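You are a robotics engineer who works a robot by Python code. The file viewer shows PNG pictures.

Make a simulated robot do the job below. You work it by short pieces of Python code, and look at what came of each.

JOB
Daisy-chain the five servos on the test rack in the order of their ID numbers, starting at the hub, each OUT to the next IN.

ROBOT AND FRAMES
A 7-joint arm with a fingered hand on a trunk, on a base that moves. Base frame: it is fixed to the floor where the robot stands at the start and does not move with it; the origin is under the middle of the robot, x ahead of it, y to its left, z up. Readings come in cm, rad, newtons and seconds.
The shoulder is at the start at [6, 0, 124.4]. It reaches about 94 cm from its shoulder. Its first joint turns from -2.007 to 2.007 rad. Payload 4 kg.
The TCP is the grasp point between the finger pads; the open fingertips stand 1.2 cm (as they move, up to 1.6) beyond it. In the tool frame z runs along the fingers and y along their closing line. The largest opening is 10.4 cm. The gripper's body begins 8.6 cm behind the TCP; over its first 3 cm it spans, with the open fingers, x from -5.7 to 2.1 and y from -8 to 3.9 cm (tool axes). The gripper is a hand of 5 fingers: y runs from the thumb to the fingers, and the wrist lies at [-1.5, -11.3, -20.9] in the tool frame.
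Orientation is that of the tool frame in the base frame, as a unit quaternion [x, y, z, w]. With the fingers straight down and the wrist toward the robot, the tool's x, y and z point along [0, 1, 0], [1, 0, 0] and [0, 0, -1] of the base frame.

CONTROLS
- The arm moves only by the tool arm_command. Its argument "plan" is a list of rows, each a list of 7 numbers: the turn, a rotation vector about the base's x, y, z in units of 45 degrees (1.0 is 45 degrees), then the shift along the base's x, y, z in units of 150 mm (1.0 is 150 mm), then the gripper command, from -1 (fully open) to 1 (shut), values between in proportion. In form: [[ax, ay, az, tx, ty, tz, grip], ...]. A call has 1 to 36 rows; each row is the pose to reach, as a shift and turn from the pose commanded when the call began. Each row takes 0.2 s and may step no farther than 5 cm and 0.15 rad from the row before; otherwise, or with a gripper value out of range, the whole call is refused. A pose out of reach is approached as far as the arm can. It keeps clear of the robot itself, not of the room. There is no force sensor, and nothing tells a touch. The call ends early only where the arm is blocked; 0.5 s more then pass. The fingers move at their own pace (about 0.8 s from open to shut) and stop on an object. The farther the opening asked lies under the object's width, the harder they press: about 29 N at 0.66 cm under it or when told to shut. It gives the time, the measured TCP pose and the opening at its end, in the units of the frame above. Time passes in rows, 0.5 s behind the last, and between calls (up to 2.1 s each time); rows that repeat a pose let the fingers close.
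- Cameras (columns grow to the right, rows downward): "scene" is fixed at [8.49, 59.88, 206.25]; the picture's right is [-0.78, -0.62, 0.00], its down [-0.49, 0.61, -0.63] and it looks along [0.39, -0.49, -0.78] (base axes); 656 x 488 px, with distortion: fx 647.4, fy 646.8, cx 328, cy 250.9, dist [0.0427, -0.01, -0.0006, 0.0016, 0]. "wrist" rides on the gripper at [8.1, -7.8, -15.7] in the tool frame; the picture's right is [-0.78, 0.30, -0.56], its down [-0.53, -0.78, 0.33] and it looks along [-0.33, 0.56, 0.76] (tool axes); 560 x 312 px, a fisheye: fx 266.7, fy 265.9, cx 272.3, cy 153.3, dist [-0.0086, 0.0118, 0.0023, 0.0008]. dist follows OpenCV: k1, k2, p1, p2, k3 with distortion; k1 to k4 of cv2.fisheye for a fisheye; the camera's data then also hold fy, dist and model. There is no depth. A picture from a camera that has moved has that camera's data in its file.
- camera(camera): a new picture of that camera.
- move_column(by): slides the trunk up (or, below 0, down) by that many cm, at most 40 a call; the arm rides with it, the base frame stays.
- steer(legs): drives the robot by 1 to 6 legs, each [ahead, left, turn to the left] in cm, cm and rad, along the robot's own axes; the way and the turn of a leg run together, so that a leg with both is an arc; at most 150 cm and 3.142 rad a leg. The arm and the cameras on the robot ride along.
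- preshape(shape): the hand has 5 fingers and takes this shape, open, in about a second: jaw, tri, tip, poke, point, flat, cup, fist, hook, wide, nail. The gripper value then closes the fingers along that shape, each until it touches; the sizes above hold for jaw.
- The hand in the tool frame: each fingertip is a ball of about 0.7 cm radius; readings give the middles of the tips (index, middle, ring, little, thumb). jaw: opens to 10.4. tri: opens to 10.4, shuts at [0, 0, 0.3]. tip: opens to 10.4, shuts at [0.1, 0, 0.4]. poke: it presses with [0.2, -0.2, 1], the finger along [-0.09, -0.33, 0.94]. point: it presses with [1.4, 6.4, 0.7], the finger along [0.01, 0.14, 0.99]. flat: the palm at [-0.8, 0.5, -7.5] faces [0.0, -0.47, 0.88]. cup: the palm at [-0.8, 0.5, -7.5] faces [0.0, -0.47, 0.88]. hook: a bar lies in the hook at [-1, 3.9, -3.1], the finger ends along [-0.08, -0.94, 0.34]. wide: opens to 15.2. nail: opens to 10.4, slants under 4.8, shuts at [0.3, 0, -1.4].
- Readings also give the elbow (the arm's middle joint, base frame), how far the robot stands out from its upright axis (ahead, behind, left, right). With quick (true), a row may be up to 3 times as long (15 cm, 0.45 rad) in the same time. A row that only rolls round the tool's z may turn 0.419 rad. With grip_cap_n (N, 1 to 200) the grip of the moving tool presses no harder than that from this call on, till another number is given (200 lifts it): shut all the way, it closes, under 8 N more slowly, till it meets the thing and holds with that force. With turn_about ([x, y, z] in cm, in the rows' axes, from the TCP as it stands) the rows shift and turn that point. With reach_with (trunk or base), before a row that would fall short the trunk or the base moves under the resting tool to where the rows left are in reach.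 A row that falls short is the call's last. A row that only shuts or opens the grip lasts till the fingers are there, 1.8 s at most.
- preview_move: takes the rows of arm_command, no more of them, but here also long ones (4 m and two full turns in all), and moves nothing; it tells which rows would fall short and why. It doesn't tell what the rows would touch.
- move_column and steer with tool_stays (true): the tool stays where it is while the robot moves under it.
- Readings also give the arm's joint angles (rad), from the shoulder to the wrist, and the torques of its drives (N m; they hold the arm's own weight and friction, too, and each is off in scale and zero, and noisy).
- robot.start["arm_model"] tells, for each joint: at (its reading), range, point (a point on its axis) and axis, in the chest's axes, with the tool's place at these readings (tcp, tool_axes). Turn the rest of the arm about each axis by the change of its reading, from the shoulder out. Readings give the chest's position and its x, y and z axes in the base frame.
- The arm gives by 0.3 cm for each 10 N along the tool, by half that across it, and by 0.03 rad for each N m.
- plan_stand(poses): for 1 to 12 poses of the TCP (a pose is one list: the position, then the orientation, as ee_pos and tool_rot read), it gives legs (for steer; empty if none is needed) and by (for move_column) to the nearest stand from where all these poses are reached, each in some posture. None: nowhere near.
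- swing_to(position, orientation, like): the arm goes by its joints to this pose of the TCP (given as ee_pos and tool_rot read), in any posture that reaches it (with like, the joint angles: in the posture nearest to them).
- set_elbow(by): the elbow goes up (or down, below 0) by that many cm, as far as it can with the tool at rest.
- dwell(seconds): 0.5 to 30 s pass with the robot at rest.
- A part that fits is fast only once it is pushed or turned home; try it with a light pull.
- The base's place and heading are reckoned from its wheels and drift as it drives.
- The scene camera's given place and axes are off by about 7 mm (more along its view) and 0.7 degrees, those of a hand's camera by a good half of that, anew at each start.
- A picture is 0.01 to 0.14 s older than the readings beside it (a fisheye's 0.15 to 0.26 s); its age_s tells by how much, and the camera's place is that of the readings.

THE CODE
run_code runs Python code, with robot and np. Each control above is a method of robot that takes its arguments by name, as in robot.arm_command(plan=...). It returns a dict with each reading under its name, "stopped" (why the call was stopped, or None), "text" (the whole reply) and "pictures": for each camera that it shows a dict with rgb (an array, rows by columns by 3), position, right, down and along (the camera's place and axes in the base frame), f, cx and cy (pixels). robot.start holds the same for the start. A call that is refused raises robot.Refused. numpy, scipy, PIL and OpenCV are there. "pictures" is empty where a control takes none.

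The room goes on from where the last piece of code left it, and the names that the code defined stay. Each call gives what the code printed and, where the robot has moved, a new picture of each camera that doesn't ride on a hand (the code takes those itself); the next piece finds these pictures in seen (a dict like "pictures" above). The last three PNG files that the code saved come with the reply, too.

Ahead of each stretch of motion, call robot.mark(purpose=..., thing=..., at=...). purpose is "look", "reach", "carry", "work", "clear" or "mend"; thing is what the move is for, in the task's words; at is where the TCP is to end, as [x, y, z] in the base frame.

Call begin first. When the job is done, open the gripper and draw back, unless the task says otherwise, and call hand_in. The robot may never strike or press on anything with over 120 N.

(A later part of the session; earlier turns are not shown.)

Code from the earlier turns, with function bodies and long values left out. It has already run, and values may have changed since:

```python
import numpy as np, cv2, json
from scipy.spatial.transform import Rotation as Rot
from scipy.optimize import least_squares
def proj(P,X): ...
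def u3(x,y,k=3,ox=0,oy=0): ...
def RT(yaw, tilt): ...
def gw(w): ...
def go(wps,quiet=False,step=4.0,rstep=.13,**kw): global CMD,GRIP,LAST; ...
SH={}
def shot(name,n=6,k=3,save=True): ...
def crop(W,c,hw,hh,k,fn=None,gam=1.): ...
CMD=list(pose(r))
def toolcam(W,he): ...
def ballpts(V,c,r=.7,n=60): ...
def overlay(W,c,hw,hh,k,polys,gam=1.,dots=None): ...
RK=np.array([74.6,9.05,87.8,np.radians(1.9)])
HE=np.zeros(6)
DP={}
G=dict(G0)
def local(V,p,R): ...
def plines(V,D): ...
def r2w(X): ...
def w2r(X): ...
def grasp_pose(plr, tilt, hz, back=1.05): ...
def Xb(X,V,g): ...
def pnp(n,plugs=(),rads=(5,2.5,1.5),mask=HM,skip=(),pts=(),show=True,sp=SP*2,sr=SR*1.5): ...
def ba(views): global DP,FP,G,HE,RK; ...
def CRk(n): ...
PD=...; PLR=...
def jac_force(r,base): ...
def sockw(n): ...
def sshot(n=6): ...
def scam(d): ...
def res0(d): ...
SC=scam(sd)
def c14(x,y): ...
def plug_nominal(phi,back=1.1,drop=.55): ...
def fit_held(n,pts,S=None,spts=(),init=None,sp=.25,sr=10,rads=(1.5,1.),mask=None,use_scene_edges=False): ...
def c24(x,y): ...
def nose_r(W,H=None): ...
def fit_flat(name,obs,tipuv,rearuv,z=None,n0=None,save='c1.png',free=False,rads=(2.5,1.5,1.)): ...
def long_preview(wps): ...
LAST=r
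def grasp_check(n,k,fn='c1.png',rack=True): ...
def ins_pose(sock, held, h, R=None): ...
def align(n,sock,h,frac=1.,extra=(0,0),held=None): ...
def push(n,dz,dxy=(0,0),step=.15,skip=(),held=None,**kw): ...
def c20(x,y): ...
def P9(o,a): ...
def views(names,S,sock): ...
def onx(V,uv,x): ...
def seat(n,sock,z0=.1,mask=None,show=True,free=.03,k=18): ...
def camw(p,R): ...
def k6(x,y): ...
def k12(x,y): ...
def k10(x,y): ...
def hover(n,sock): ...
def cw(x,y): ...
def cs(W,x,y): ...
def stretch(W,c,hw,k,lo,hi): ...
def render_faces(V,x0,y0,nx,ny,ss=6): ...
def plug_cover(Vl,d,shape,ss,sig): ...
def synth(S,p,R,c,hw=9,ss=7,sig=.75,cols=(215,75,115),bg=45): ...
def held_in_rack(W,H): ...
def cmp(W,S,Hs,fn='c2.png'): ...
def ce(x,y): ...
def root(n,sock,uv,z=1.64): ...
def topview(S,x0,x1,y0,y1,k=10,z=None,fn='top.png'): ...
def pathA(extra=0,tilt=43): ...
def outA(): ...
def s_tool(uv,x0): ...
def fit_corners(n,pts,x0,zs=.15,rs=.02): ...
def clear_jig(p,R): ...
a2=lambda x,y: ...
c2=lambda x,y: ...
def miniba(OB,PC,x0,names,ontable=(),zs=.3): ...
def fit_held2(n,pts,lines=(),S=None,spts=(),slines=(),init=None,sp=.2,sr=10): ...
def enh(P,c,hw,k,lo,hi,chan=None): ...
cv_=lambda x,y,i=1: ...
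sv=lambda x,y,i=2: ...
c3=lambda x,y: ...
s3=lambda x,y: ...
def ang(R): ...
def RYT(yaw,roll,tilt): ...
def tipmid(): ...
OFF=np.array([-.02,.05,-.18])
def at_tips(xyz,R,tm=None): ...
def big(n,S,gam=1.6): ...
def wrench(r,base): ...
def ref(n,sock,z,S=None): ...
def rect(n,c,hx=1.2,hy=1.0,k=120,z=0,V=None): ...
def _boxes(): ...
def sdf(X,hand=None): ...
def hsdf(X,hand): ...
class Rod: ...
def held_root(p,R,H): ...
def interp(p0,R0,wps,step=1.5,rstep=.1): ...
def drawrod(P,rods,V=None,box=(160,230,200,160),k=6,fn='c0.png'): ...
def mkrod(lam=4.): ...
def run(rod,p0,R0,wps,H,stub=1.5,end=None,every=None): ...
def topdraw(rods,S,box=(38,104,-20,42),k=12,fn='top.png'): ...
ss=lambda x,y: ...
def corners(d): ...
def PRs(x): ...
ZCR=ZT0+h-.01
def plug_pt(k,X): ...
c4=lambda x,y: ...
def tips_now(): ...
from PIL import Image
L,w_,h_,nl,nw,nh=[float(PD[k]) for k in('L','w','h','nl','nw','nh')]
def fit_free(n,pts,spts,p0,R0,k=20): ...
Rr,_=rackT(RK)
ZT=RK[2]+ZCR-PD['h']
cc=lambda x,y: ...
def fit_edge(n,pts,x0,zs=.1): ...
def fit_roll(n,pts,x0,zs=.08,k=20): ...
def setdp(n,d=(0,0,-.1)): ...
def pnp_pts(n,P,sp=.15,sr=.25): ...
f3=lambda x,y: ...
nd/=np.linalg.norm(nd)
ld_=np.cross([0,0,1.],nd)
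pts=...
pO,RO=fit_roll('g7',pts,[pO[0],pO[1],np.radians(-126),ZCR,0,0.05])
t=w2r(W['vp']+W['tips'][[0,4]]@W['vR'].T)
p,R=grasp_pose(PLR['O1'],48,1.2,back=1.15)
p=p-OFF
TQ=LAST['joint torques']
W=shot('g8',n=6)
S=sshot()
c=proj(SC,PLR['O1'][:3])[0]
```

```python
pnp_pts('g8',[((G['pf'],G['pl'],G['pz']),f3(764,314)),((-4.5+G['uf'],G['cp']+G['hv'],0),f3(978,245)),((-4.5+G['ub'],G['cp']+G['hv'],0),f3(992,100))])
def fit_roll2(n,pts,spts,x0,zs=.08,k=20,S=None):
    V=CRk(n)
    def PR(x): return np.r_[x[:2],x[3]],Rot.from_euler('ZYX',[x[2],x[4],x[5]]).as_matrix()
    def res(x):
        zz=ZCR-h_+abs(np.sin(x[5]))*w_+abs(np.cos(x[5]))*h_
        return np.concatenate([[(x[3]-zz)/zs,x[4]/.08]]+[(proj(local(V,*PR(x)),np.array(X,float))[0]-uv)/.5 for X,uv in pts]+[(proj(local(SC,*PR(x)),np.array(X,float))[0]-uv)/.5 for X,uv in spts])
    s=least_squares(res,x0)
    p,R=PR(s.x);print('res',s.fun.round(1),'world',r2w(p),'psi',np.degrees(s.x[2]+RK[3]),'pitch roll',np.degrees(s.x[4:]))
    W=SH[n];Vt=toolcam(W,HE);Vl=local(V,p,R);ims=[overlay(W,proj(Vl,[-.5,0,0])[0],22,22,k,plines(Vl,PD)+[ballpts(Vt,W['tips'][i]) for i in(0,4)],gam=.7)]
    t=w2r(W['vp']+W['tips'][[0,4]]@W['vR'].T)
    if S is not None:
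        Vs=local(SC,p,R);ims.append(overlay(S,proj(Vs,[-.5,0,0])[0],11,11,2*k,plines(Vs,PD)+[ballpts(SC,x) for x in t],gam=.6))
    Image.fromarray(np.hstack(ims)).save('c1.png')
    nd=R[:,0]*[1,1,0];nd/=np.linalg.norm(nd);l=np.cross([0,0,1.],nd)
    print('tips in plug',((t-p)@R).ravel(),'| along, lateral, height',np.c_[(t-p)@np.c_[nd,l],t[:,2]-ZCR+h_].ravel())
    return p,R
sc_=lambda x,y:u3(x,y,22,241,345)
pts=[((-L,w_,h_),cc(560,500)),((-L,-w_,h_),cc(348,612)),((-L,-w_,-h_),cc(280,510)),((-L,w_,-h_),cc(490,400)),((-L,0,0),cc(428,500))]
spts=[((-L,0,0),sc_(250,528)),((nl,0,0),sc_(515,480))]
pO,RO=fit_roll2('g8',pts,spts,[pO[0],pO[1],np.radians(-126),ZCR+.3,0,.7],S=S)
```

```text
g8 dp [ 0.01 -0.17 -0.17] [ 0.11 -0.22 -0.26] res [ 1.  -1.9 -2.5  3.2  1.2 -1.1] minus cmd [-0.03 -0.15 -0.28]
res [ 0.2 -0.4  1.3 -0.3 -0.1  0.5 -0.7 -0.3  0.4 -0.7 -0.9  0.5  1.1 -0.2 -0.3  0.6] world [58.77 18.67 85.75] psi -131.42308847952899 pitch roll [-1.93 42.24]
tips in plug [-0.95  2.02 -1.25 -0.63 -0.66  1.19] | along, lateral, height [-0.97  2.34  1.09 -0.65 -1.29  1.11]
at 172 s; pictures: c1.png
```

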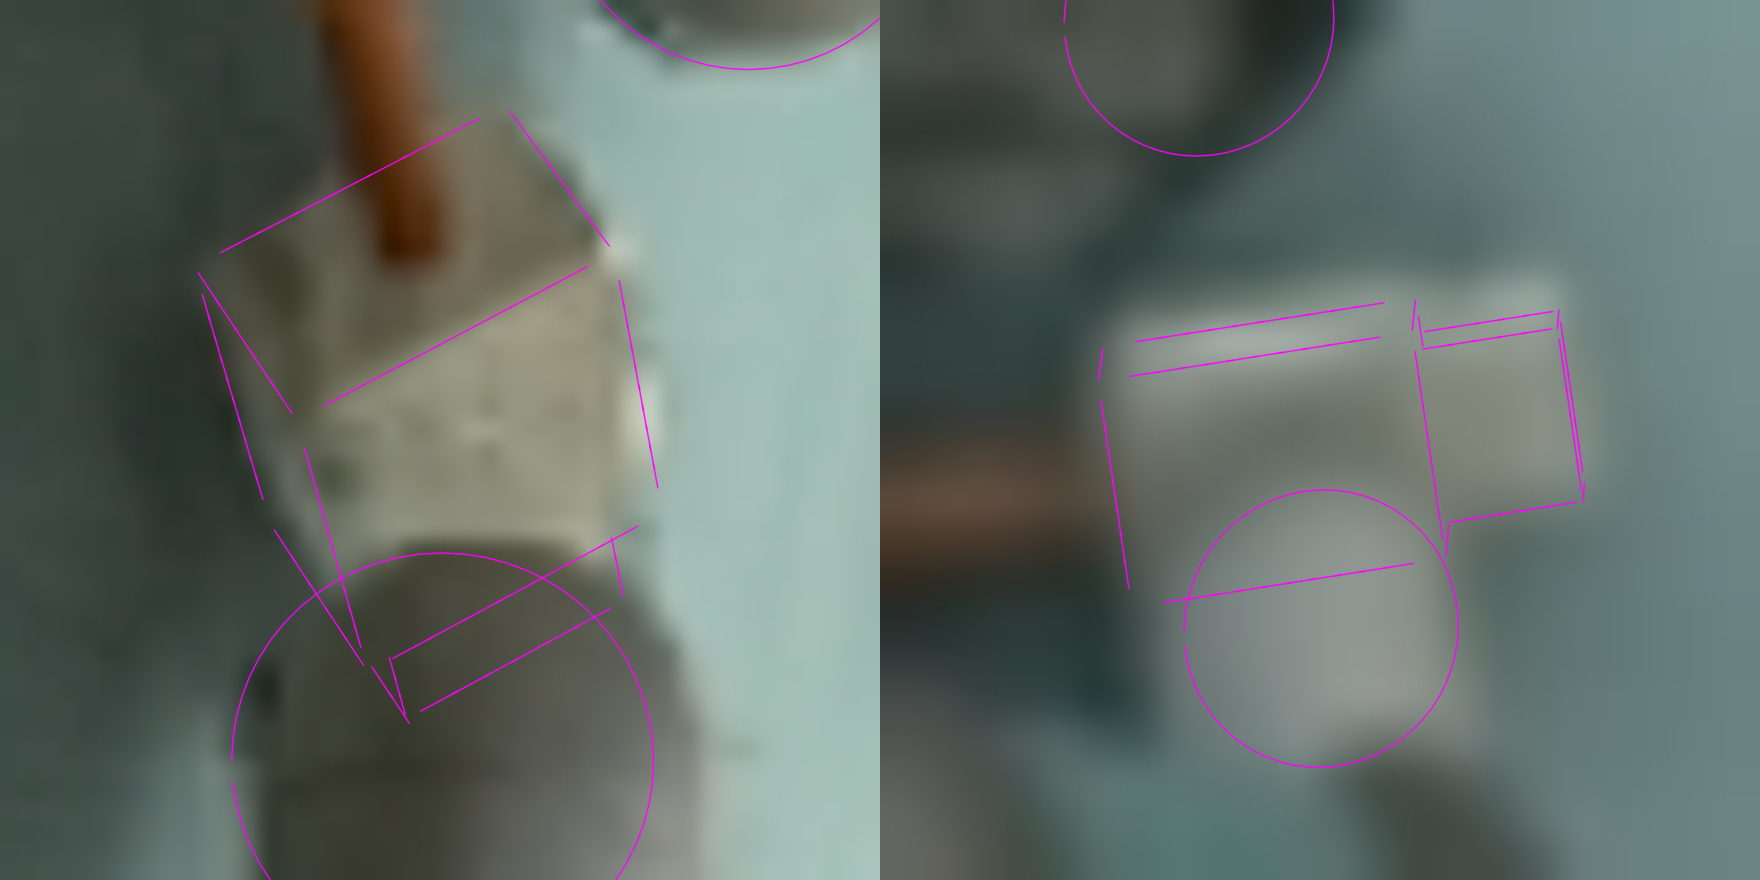

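```python
nd=(Rr@RO[:,0])*[1,1,0];nd/=np.linalg.norm(nd);ld_=np.cross([0,0,1.],nd)
TC2=np.array([.31,-.22,-1.5]);OFF2=np.array([-.03,-.15,-.25])
R=RT(-39.5,48);c0=r2w(pO)-1.15*nd+.33*ld_
def at(H,c=None): 
    c=c0 if c is None else c
    return np.r_[c[:2],ZT+H]-R@TC2-OFF2
print(at(2.2)-CMD[0],at(1.3)-CMD[0])
go([(at(2.2),R,gw(1.7)),(None,None,gw(.35)),(at(1.8),None,None),(at(1.3),None,None,.25)],grip_cap_n=9)
print(jac_force(LAST,TQ))
W=shot('g9',n=6,save=False);S=sshot()
Image.fromarray(np.hstack([np.array(crop(W,(268,198),30,30,14,gam=.7)),np.array(crop(S,(261,365),14,14,30,gam=.6))])).save('c1.png')
```

```text
[0.06 0.34 1.04] [0.06 0.34 0.14]
t 174.0 n 5 pos [59.04 18.29 85.84] err [-0.1  -0.02  0.  ] roterr [-0.07 -0.06 -0.08] w 0.43 q [-0.58  1.2   0.31  1.38  2.17 -1.57 -1.39] tips [0.28, 0.99, -1.19] [0.05, -0.89, -1.65] chest [17.29, 0.21, 116.37]
[-1.13 -0.8   4.29]
at 174 s; pictures: scene, c1.png
```

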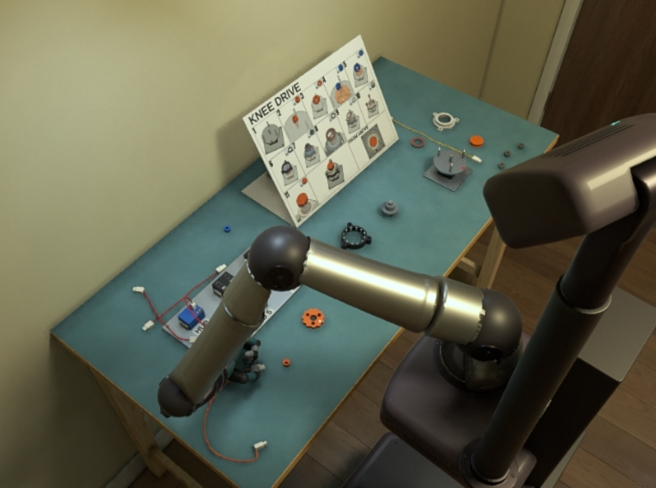

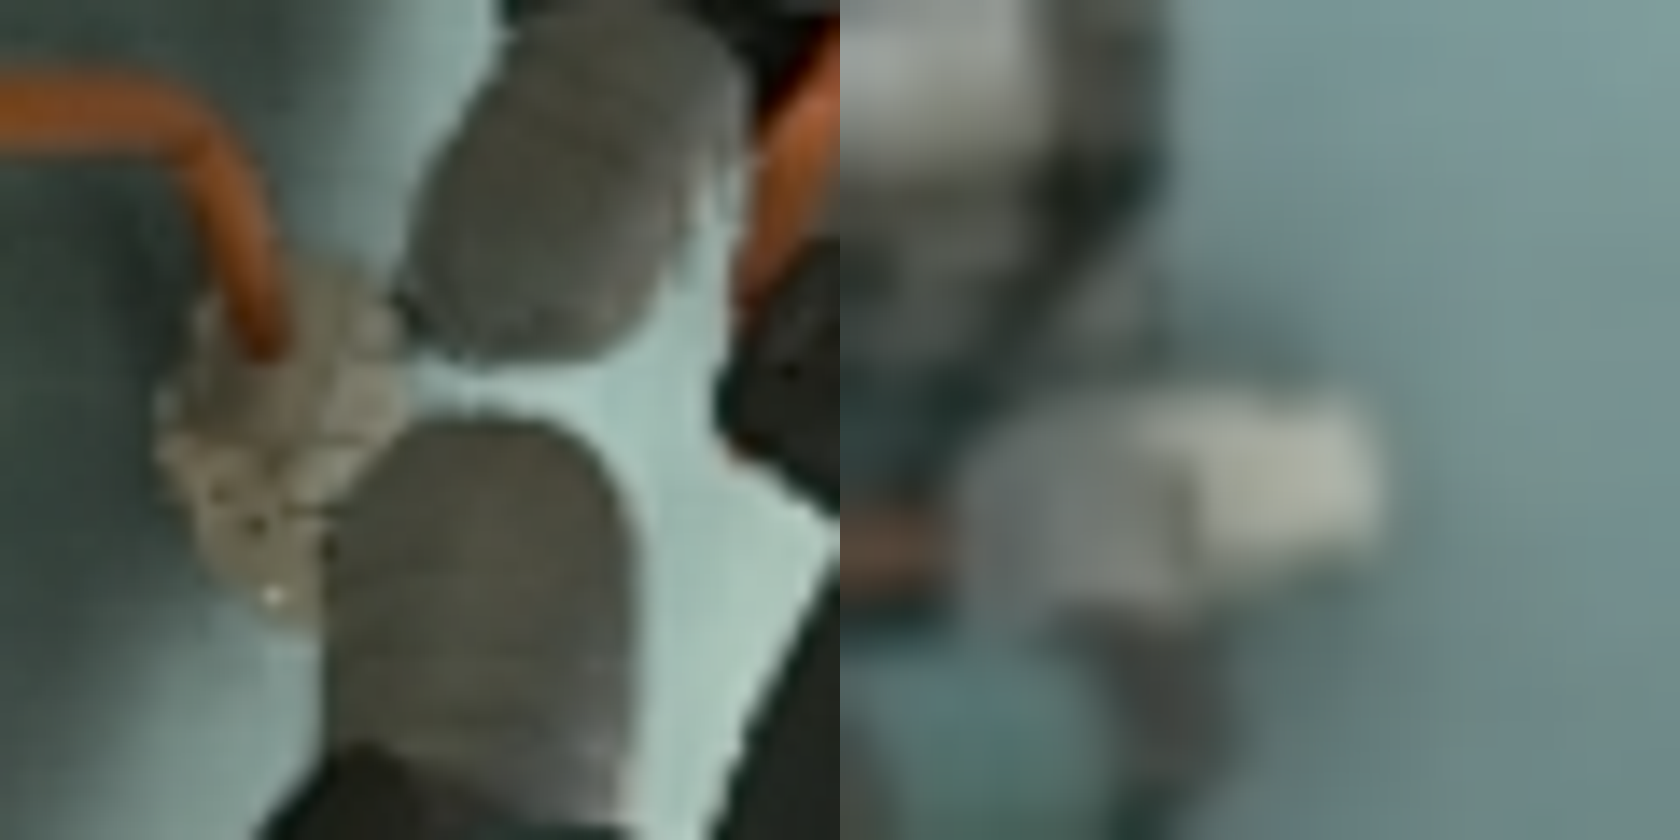

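```python
setdp('g9',DP['g8'][:3]);DP['g9']=DP['g8'].copy();W=SH['g9'];W['vR']=Rot.from_rotvec(DP['g9'][3:]).as_matrix()@W['tR']
c2=lambda x,y:u3(x,y,14,238,168);s2=lambda x,y:u3(x-840,y,30,247,351)
pts=[((-L,-w_,h_),c2(308,462)),((-L,w_,h_),c2(372,275)),((-L,-w_,-h_),c2(155,432)),((-L,0,0),c2(265,355)),((0,-w_,-h_),c2(215,575))]
spts=[((nl,0,0),s2(1375,478)),((0,w_,h_),s2(1255,395))]
pO,RO=fit_roll2('g9',pts,spts,[pO[0],pO[1],np.radians(-130),ZCR,0,.02],S=S)
```

```text
res [-0.3  0.1 -1.1  1.1  0.7 -1.5  0.3  0.5  0.5 -0.8 -0.8  1.3 -0.2 -0.8 -0.1 -1. ] world [58.94 18.39 85.41] psi -130.69477127092864 pitch roll [0.35 0.  ]
tips in plug [-0.96  1.23  0.85 -1.12 -0.65  1.32] | along, lateral, height [-0.95  1.23  1.2  -1.11 -0.65  1.68]
at 174 s; pictures: c1.png
```

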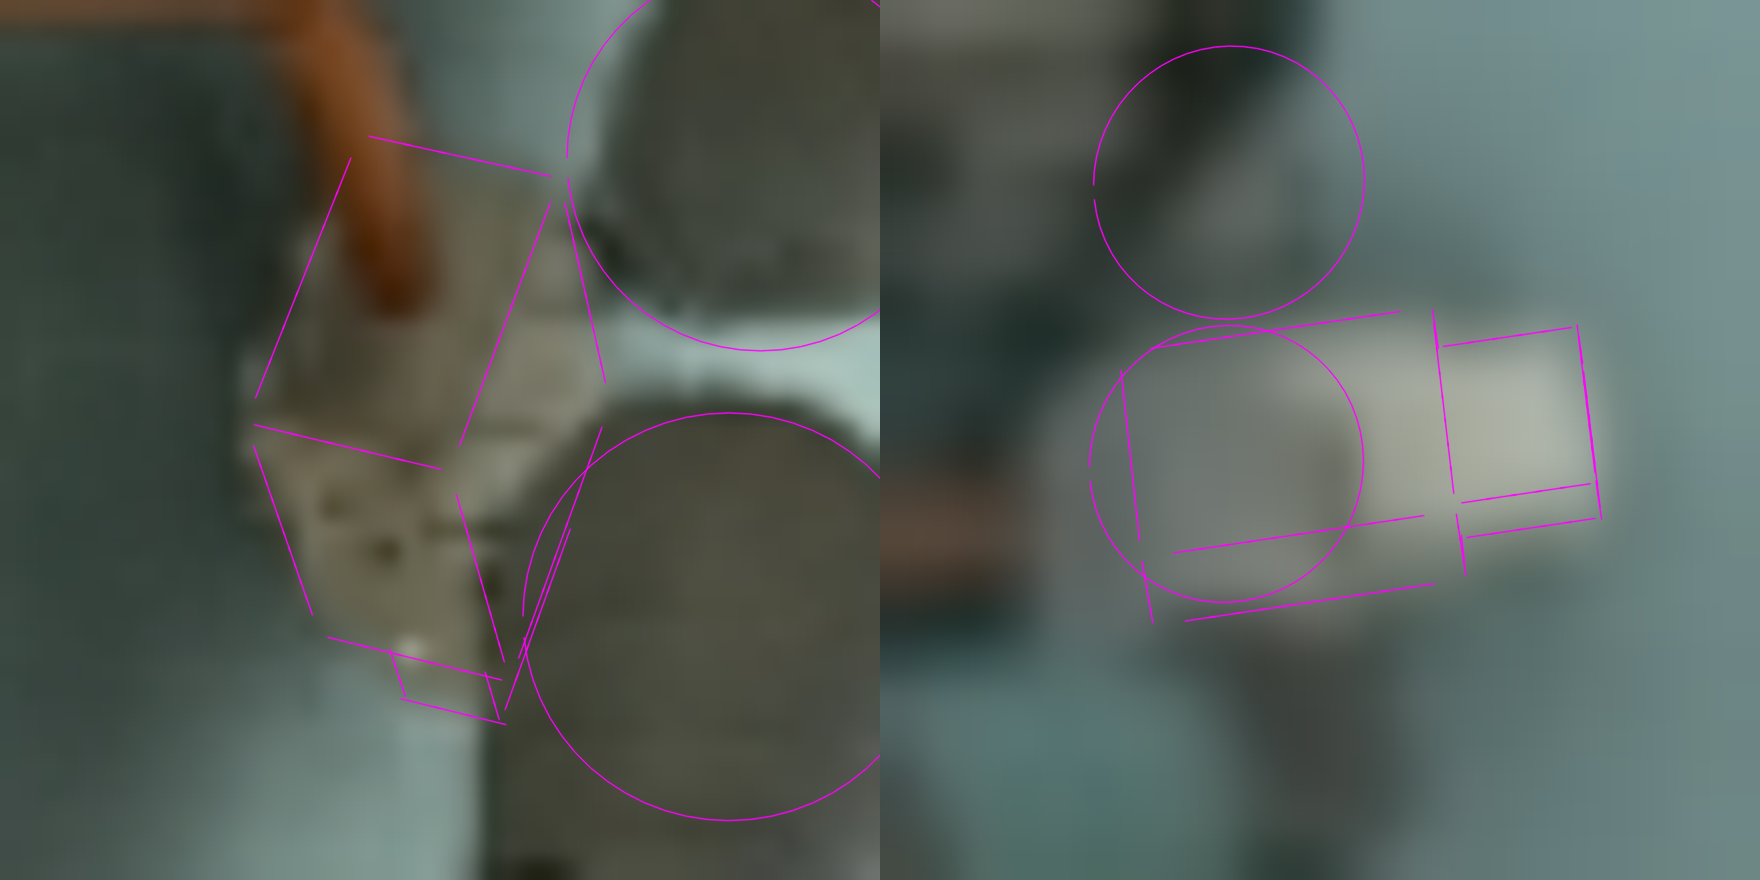

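```python
nd=(Rr@RO[:,0])*[1,1,0];nd/=np.linalg.norm(nd);ld_=np.cross([0,0,1.],nd)
p0=CMD[0].copy()
go([(p0-.2*ld_+[0,0,-.1],None,gw(.75)),(p0-.3*ld_-.05*nd+[0,0,-.35],None,gw(1.15)),(p0-.3*ld_-.05*nd+[0,0,-.6],None,None)],grip_cap_n=9)
print(jac_force(LAST,TQ))
W=shot('g10',n=6,save=False);S=sshot()
Image.fromarray(np.hstack([np.array(crop(W,(268,198),30,30,14,gam=.7)),np.array(crop(S,(261,365),14,14,30,gam=.6))])).save('c1.png')
```

```text
t 175.2 n 3 pos [58.94 18.53 85.14] err [-0.   -0.01 -0.1 ] roterr [ 0.01  0.03 -0.08] w 1.21 q [-0.6   1.21  0.3   1.38  2.19 -1.56 -1.4 ] tips [0.31, 1.3, -1.26] [0.3, -1.52, -1.5] chest [17.16, 0.22, 116.35]
[-0.79 -0.49  1.29]
at 175 s; pictures: scene, c1.png
```

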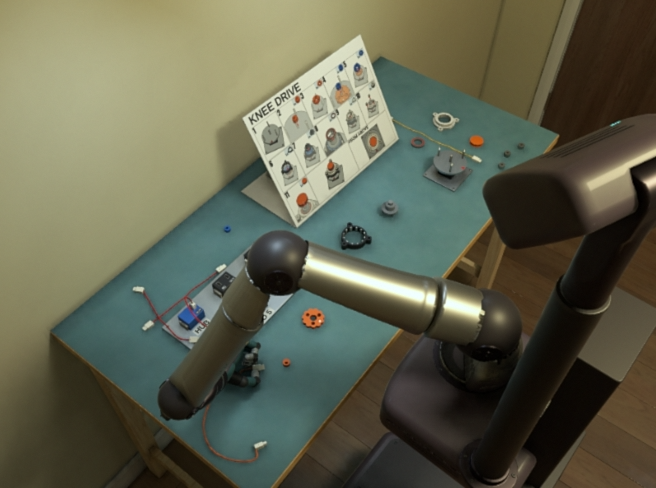

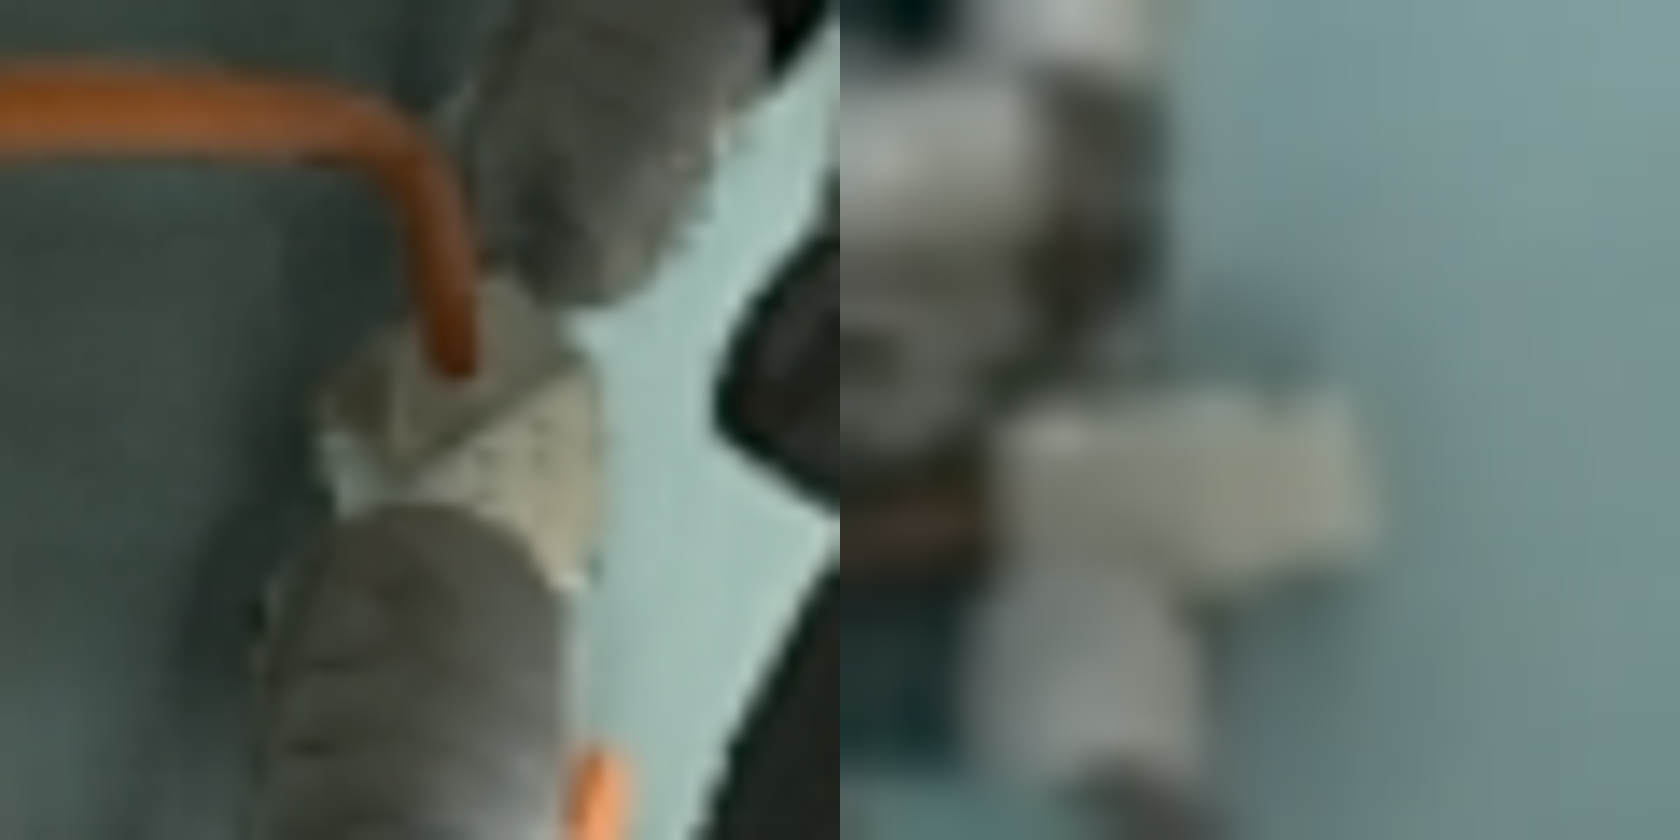

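```python
W=SH['g10'];DP['g10']=DP['g8'].copy();W['vp']=W['tp']+DP['g10'][:3];W['vR']=Rot.from_rotvec(DP['g10'][3:]).as_matrix()@W['tR']
pts=[((-L,w_,h_),c2(582,362)),((-L,-w_,h_),c2(392,488)),((-L,-w_,-h_),c2(315,405)),((-L,w_,-h_),c2(505,275)),((-L,0,0),c2(452,372)),((nl,nw,nh),c2(592,572))]
spts=[((nl,0,0),s2(1368,478)),((-L,0,0),s2(1000,520))]
pO,RO=fit_roll2('g10',pts,spts,[pO[0],pO[1],np.radians(-130),ZCR+.3,0,.6],S=S)
```

```text
res [-0.6 -0.3  1.6 -0.3  0.3  1.5 -1.2 -1.1 -0.3 -1.7 -0.3  1.   0.1  0.7 -0.6 -0.3  1.2  0.3] world [58.86 18.58 85.67] psi -131.61265726485806 pitch roll [-1.43 36.19]
tips in plug [-1.08  1.16 -0.91 -1.16 -1.02  0.89] | along, lateral, height [-1.08  1.47  0.53 -1.16 -1.35  0.69]
at 175 s; pictures: c1.png
```

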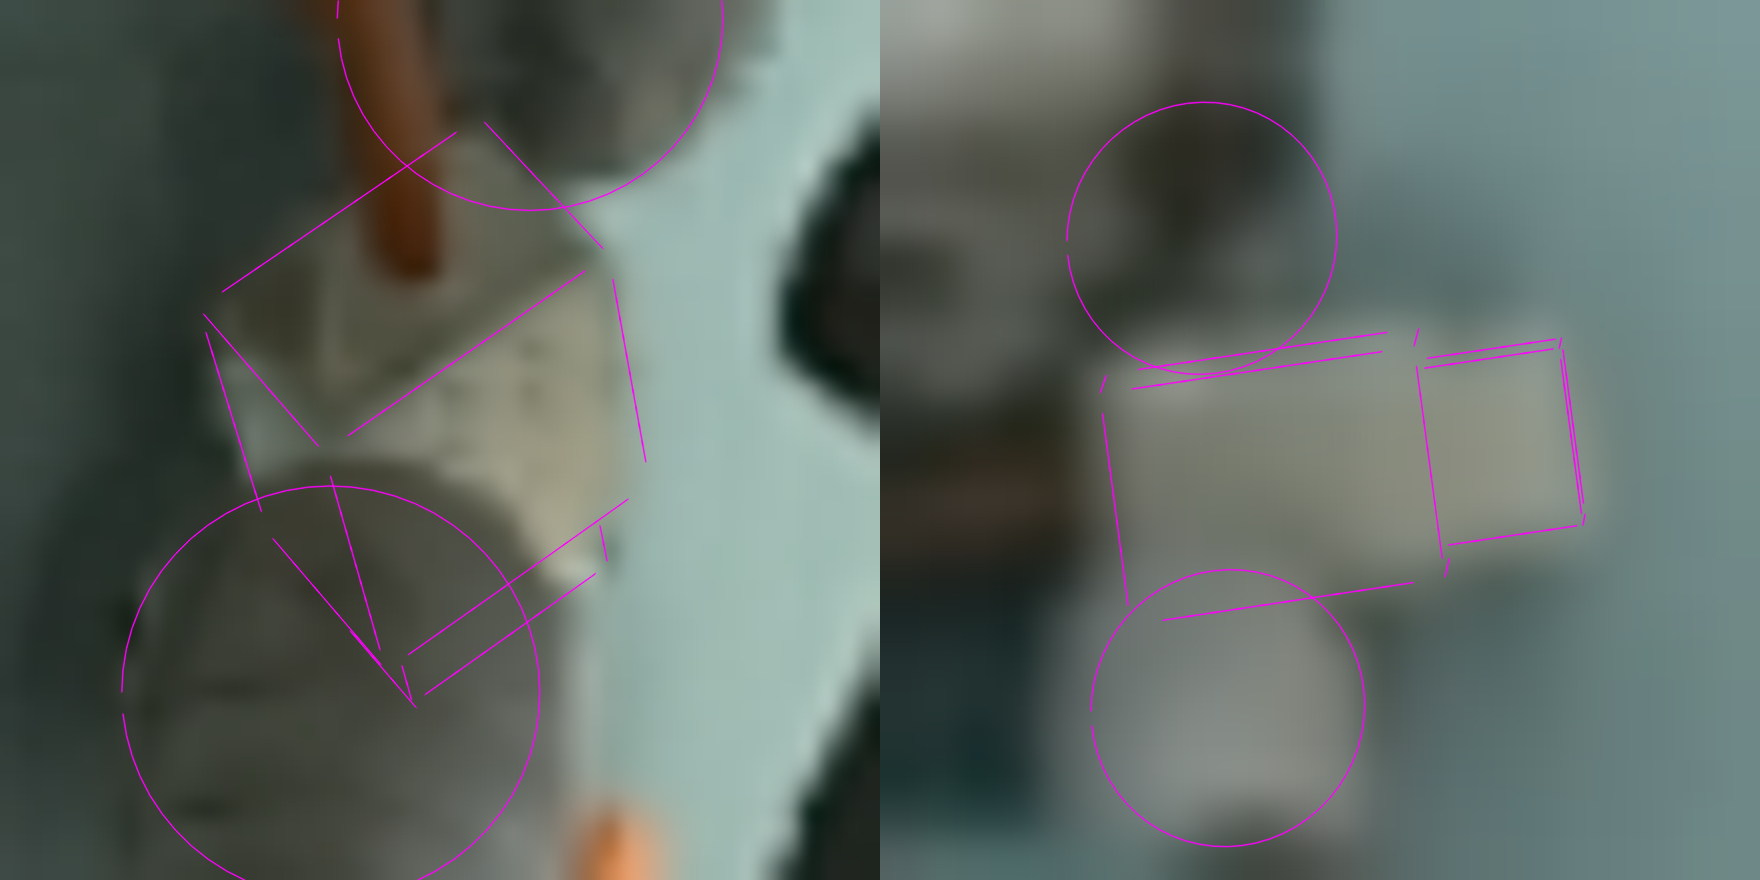

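```python
nd=(Rr@RO[:,0])*[1,1,0];nd/=np.linalg.norm(nd);ld_=np.cross([0,0,1.],nd)
R0_=CMD[1].copy();tc=CMD[0]+R0_@TC2;R1=Rot.from_rotvec(np.radians(6)*nd).as_matrix()@R0_
up=np.array([0,0,1.])
go([(tc+.45*up-.1*ld_-R1@TC2,R1,gw(1.5)),(None,None,1)],grip_cap_n=4)
W=shot('g11',n=4,save=False);im1=np.array(crop(W,(268,198),30,30,14,gam=.7))
Image.fromarray(im1).save('c1.png')
```

```text
t 176.4 n 2 pos [58.92 18.62 85.56] err [-0.01  0.06 -0.16] roterr [ 0.1  -0.22 -0.09] w 0.85 q [-0.65  1.23  0.27  1.37  2.17 -1.61 -1.32] tips [0.3, 1.06, -1.45] [0.2, -1.23, -1.47] chest [17.16, 0.23, 116.35]
at 176 s; pictures: scene, c1.png
```

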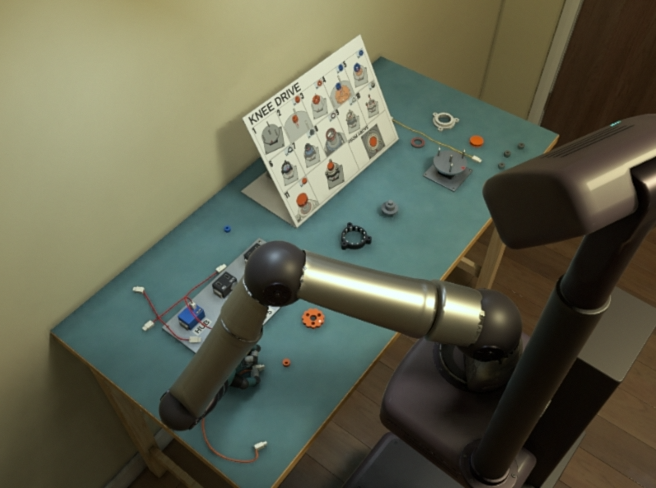

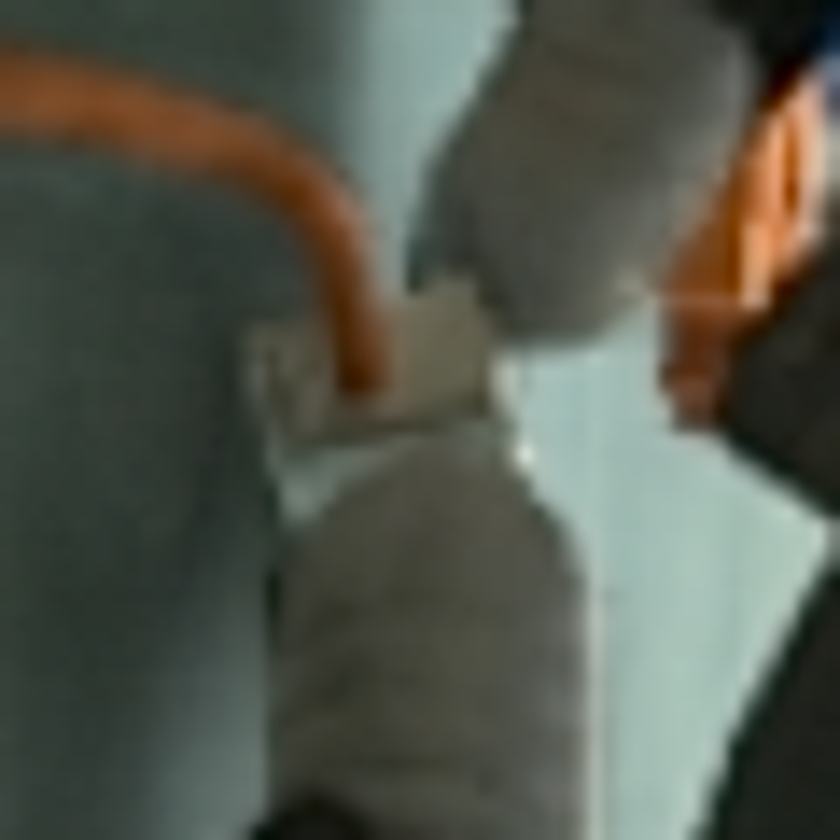

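```python
W=shot('g12',n=6,save=False);S=sshot()
Image.fromarray(np.hstack([np.array(crop(W,(268,198),30,30,14,gam=.7)),np.array(crop(S,(261,365),14,14,30,gam=.6))])).save('c1.png')
print(tips_now()[[0,4]],W['tips'][[0,4]])
r=robot.camera(camera='wrist');print(r.keys())
```

```text
[[ 0.42  0.92 -1.35]
 [ 0.32 -1.28 -1.43]] [[ 0.3   1.06 -1.45]
 [ 0.2  -1.23 -1.47]]
dict_keys(['stopped', 'text', 'taken', 'pictures'])
at 176 s; pictures: scene, c1.png
```

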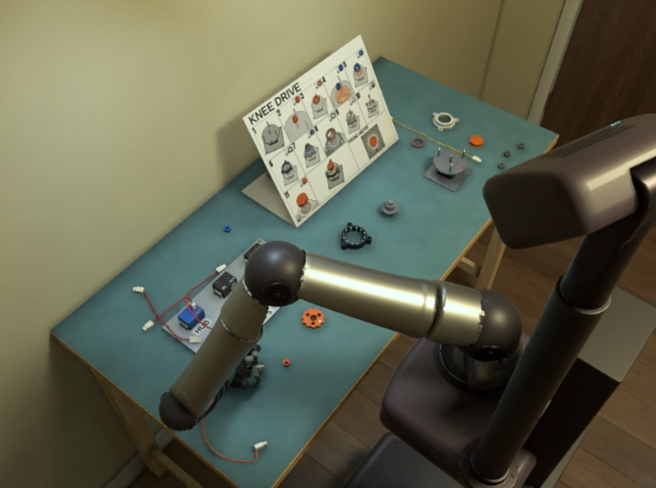

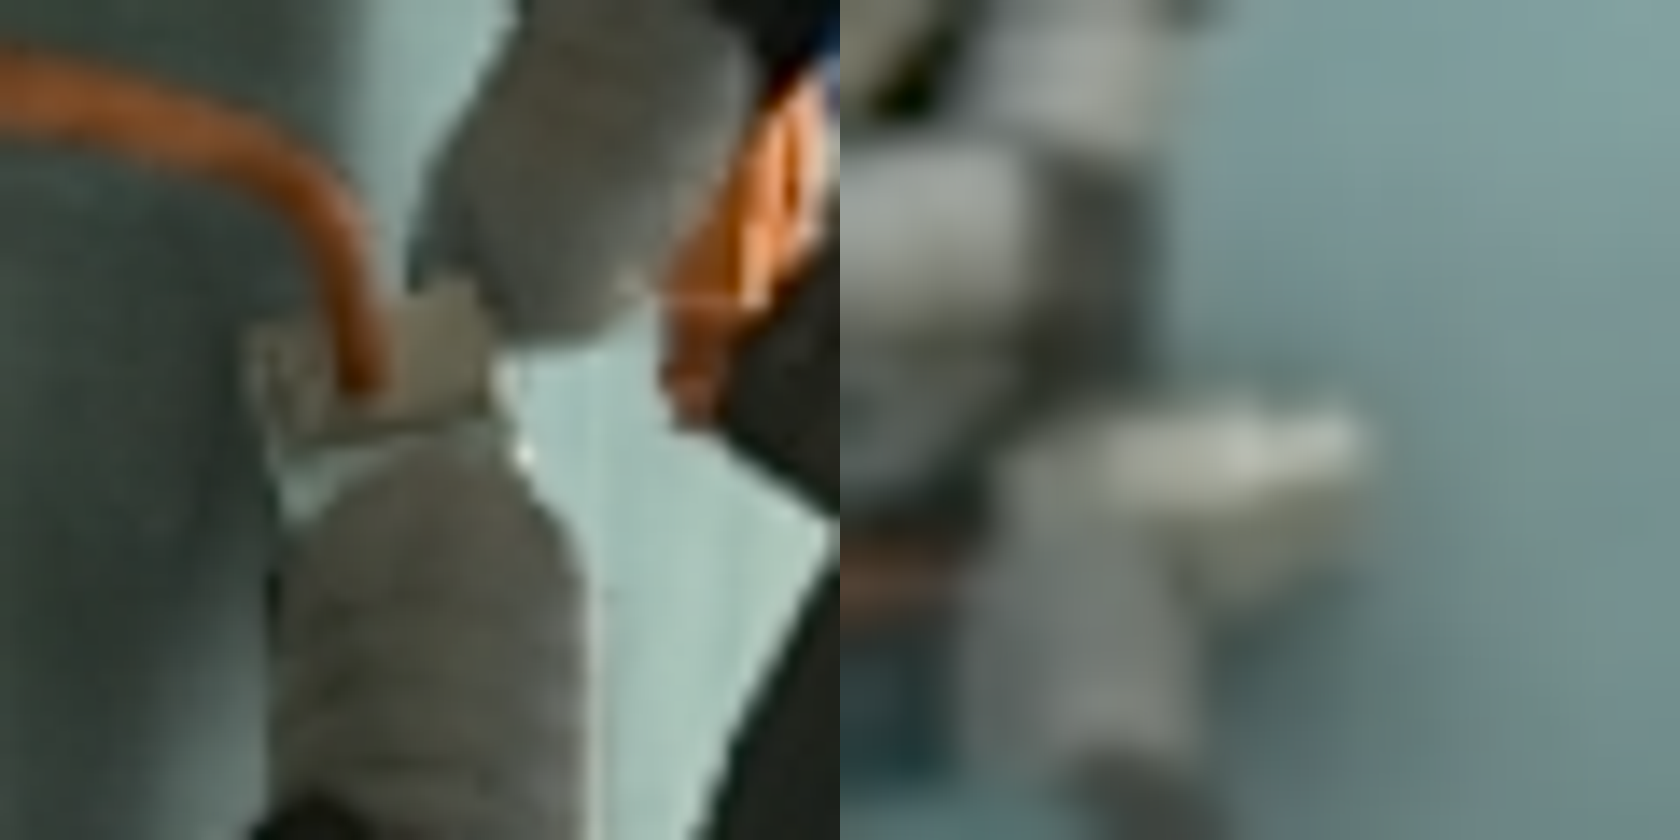

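```python
pL=tc+.06*up-.4*ld_-R0_@TC2
go([(None,None,gw(1.5)),(pL,R0_,None),(None,None,1)],grip_cap_n=6)
W=shot('g13',n=4,save=False);im1=np.array(crop(W,(268,198),30,30,14,gam=.7))
Image.fromarray(im1).save('c1.png')
```

```text
t 178.4 n 3 pos [58.62 18.9  85.24] err [-0.02  0.09 -0.06] roterr [ 0.03 -0.01 -0.12] w 0.96 q [-0.6   1.21  0.3   1.38  2.19 -1.56 -1.39] tips [0.41, 1.23, -1.28] [0.3, -1.31, -1.63] chest [17.17, 0.21, 116.35]
at 178 s; pictures: scene, c1.png
```

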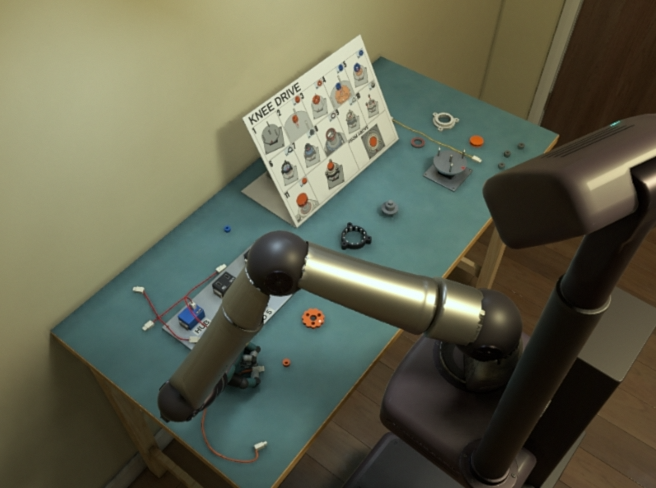

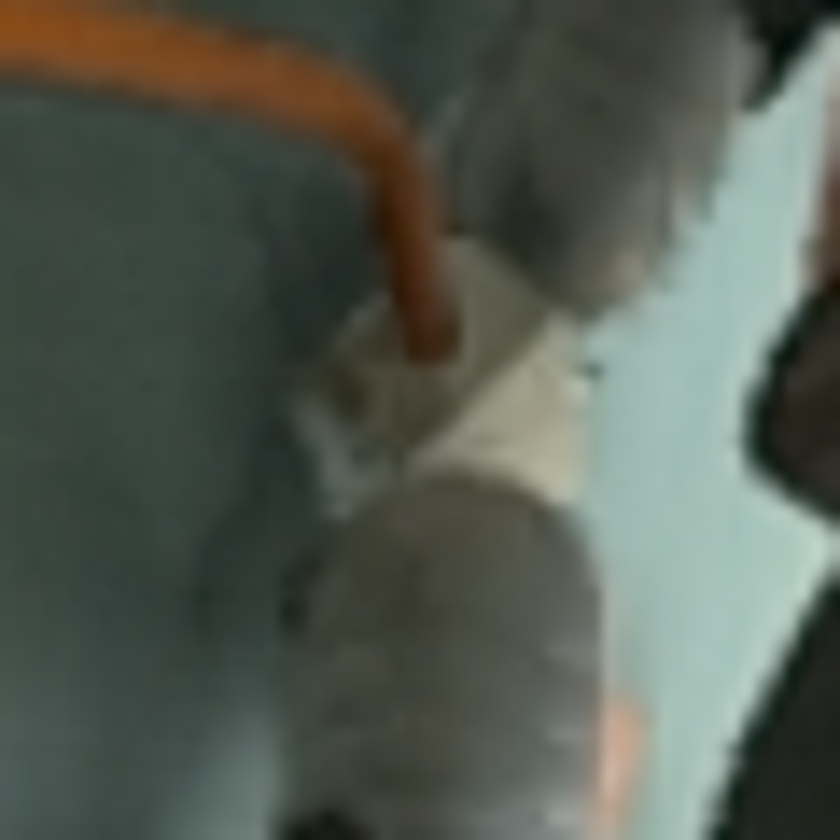

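```python
W=shot('g13',n=6,save=False);S=sshot();W['S']=S
DP['g13']=DP['g8'].copy();W['vp']=W['tp']+DP['g13'][:3];W['vR']=Rot.from_rotvec(DP['g13'][3:]).as_matrix()@W['tR']
Image.fromarray(np.hstack([np.array(crop(W,(268,198),30,30,14,gam=.7)),np.array(crop(S,(261,365),14,14,30,gam=.6))])).save('c0.png')
pts=[((-L,w_,h_),c2(552,312)),((-L,-w_,h_),c2(402,470)),((-L,-w_,-h_),c2(292,398)),((-L,w_,-h_),c2(455,232)),((-L,0,0),c2(432,352))]
pO,RO=fit_roll2('g13',pts,[],[pO[0],pO[1],np.radians(-130),ZCR+.3,0,.4],S=S)
print(jac_force(LAST,TQ))
```

```text
res [-0.5 -0.7  1.4 -0.7 -0.1  0.4  0.  -0.2 -0.4  0.5 -0.7  0. ] world [58.56 18.63 85.61] psi -132.3731802045729 pitch roll [-3.33 24.18]
tips in plug [-1.4   1.1  -0.38 -1.46 -1.09  0.95] | along, lateral, height [-1.4   1.16  0.57 -1.48 -1.39  0.88]
[ 0.01 -0.76  1.57]
at 178 s; pictures: c0.png, c1.png
```

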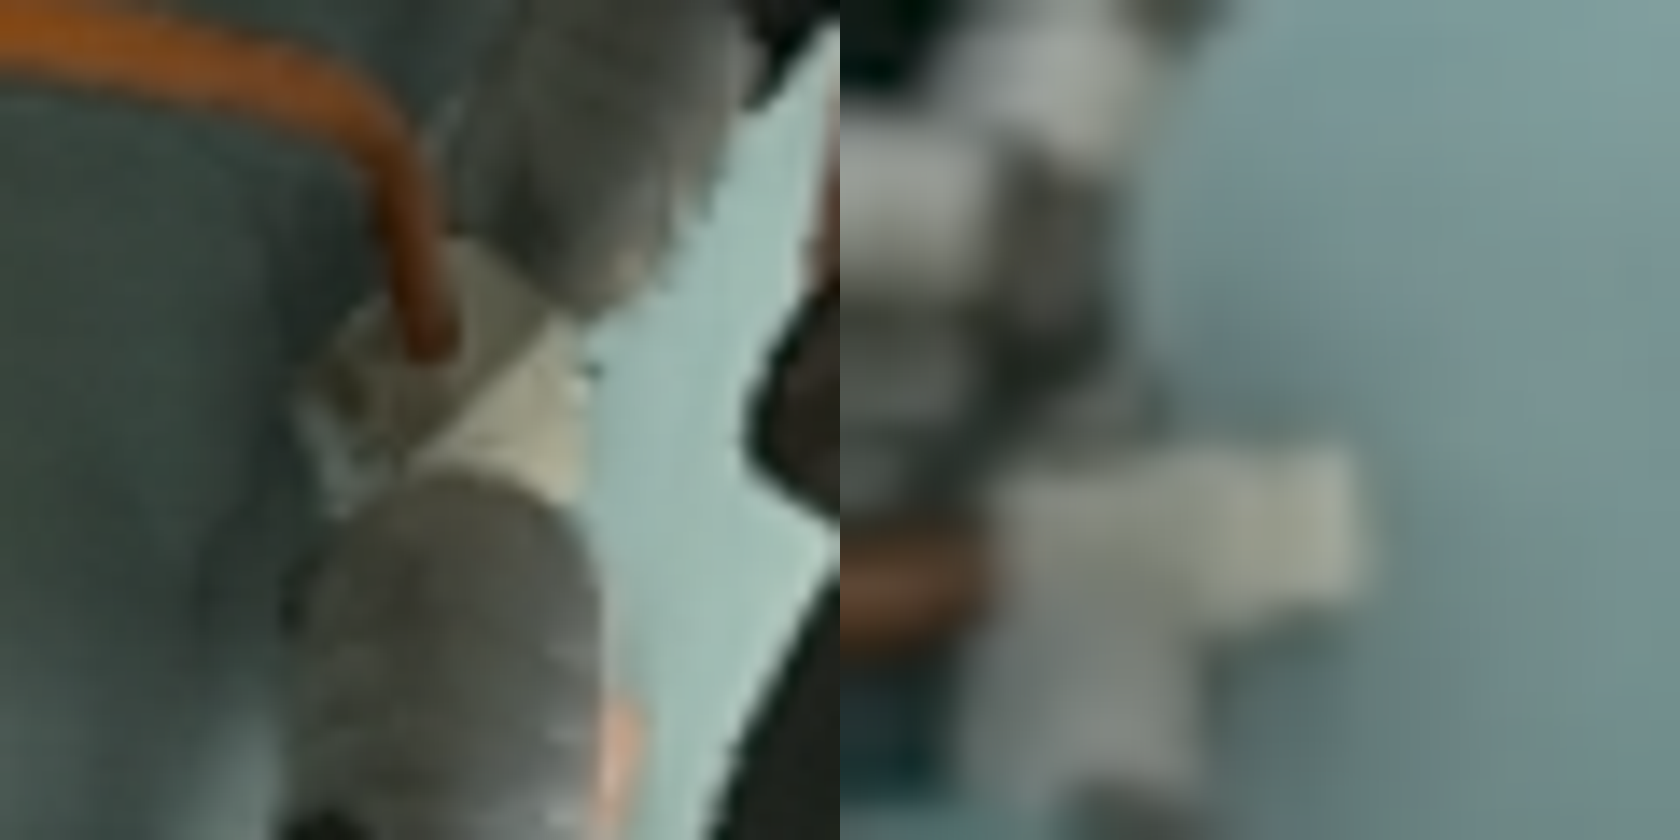

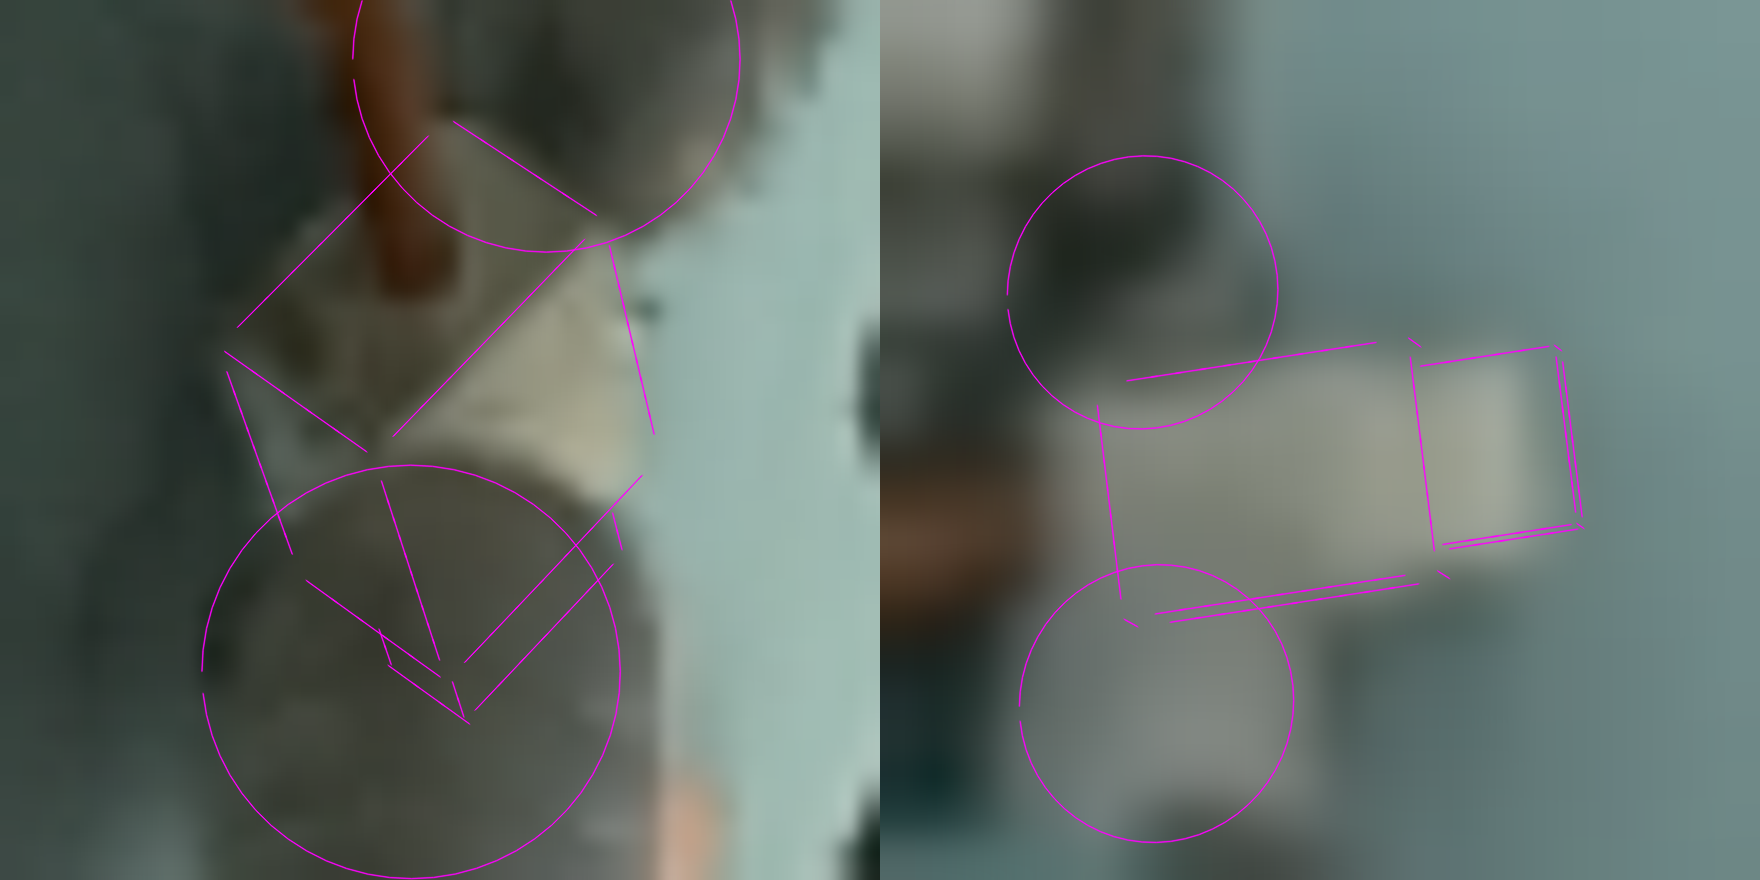

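```python
robot.mark(purpose='carry',thing='orange lead plug to ID 1 OUT',at=[float(x) for x in sockw('1O')+[0,1,2.5]])
go([(CMD[0]+[0,0,3.2],None,None,.8)],grip_cap_n=7)
W=shot('g14',n=6,save=False);S=sshot();W['S']=S
c=proj(SC,w2r(W['tp']+W['tR']@TC2))[0]
Image.fromarray(np.hstack([np.array(crop(W,(268,198),30,30,14,gam=.7)),np.array(crop(S,c,14,14,30,gam=.6))])).save('c0.png');print(np.round(c-14))
```

```text
t 179.8 n 4 pos [58.52 18.73 88.31] err [-0.12 -0.08 -0.19] roterr [0.05 0.05 0.02] w 0.97 q [-0.59  1.14  0.32  1.42  2.2  -1.59 -1.41] tips [0.31, 1.2, -1.37] [0.34, -1.23, -1.5] chest [17.17, 0.22, 116.35]
[239. 348.]
at 180 s; pictures: scene, c0.png
```

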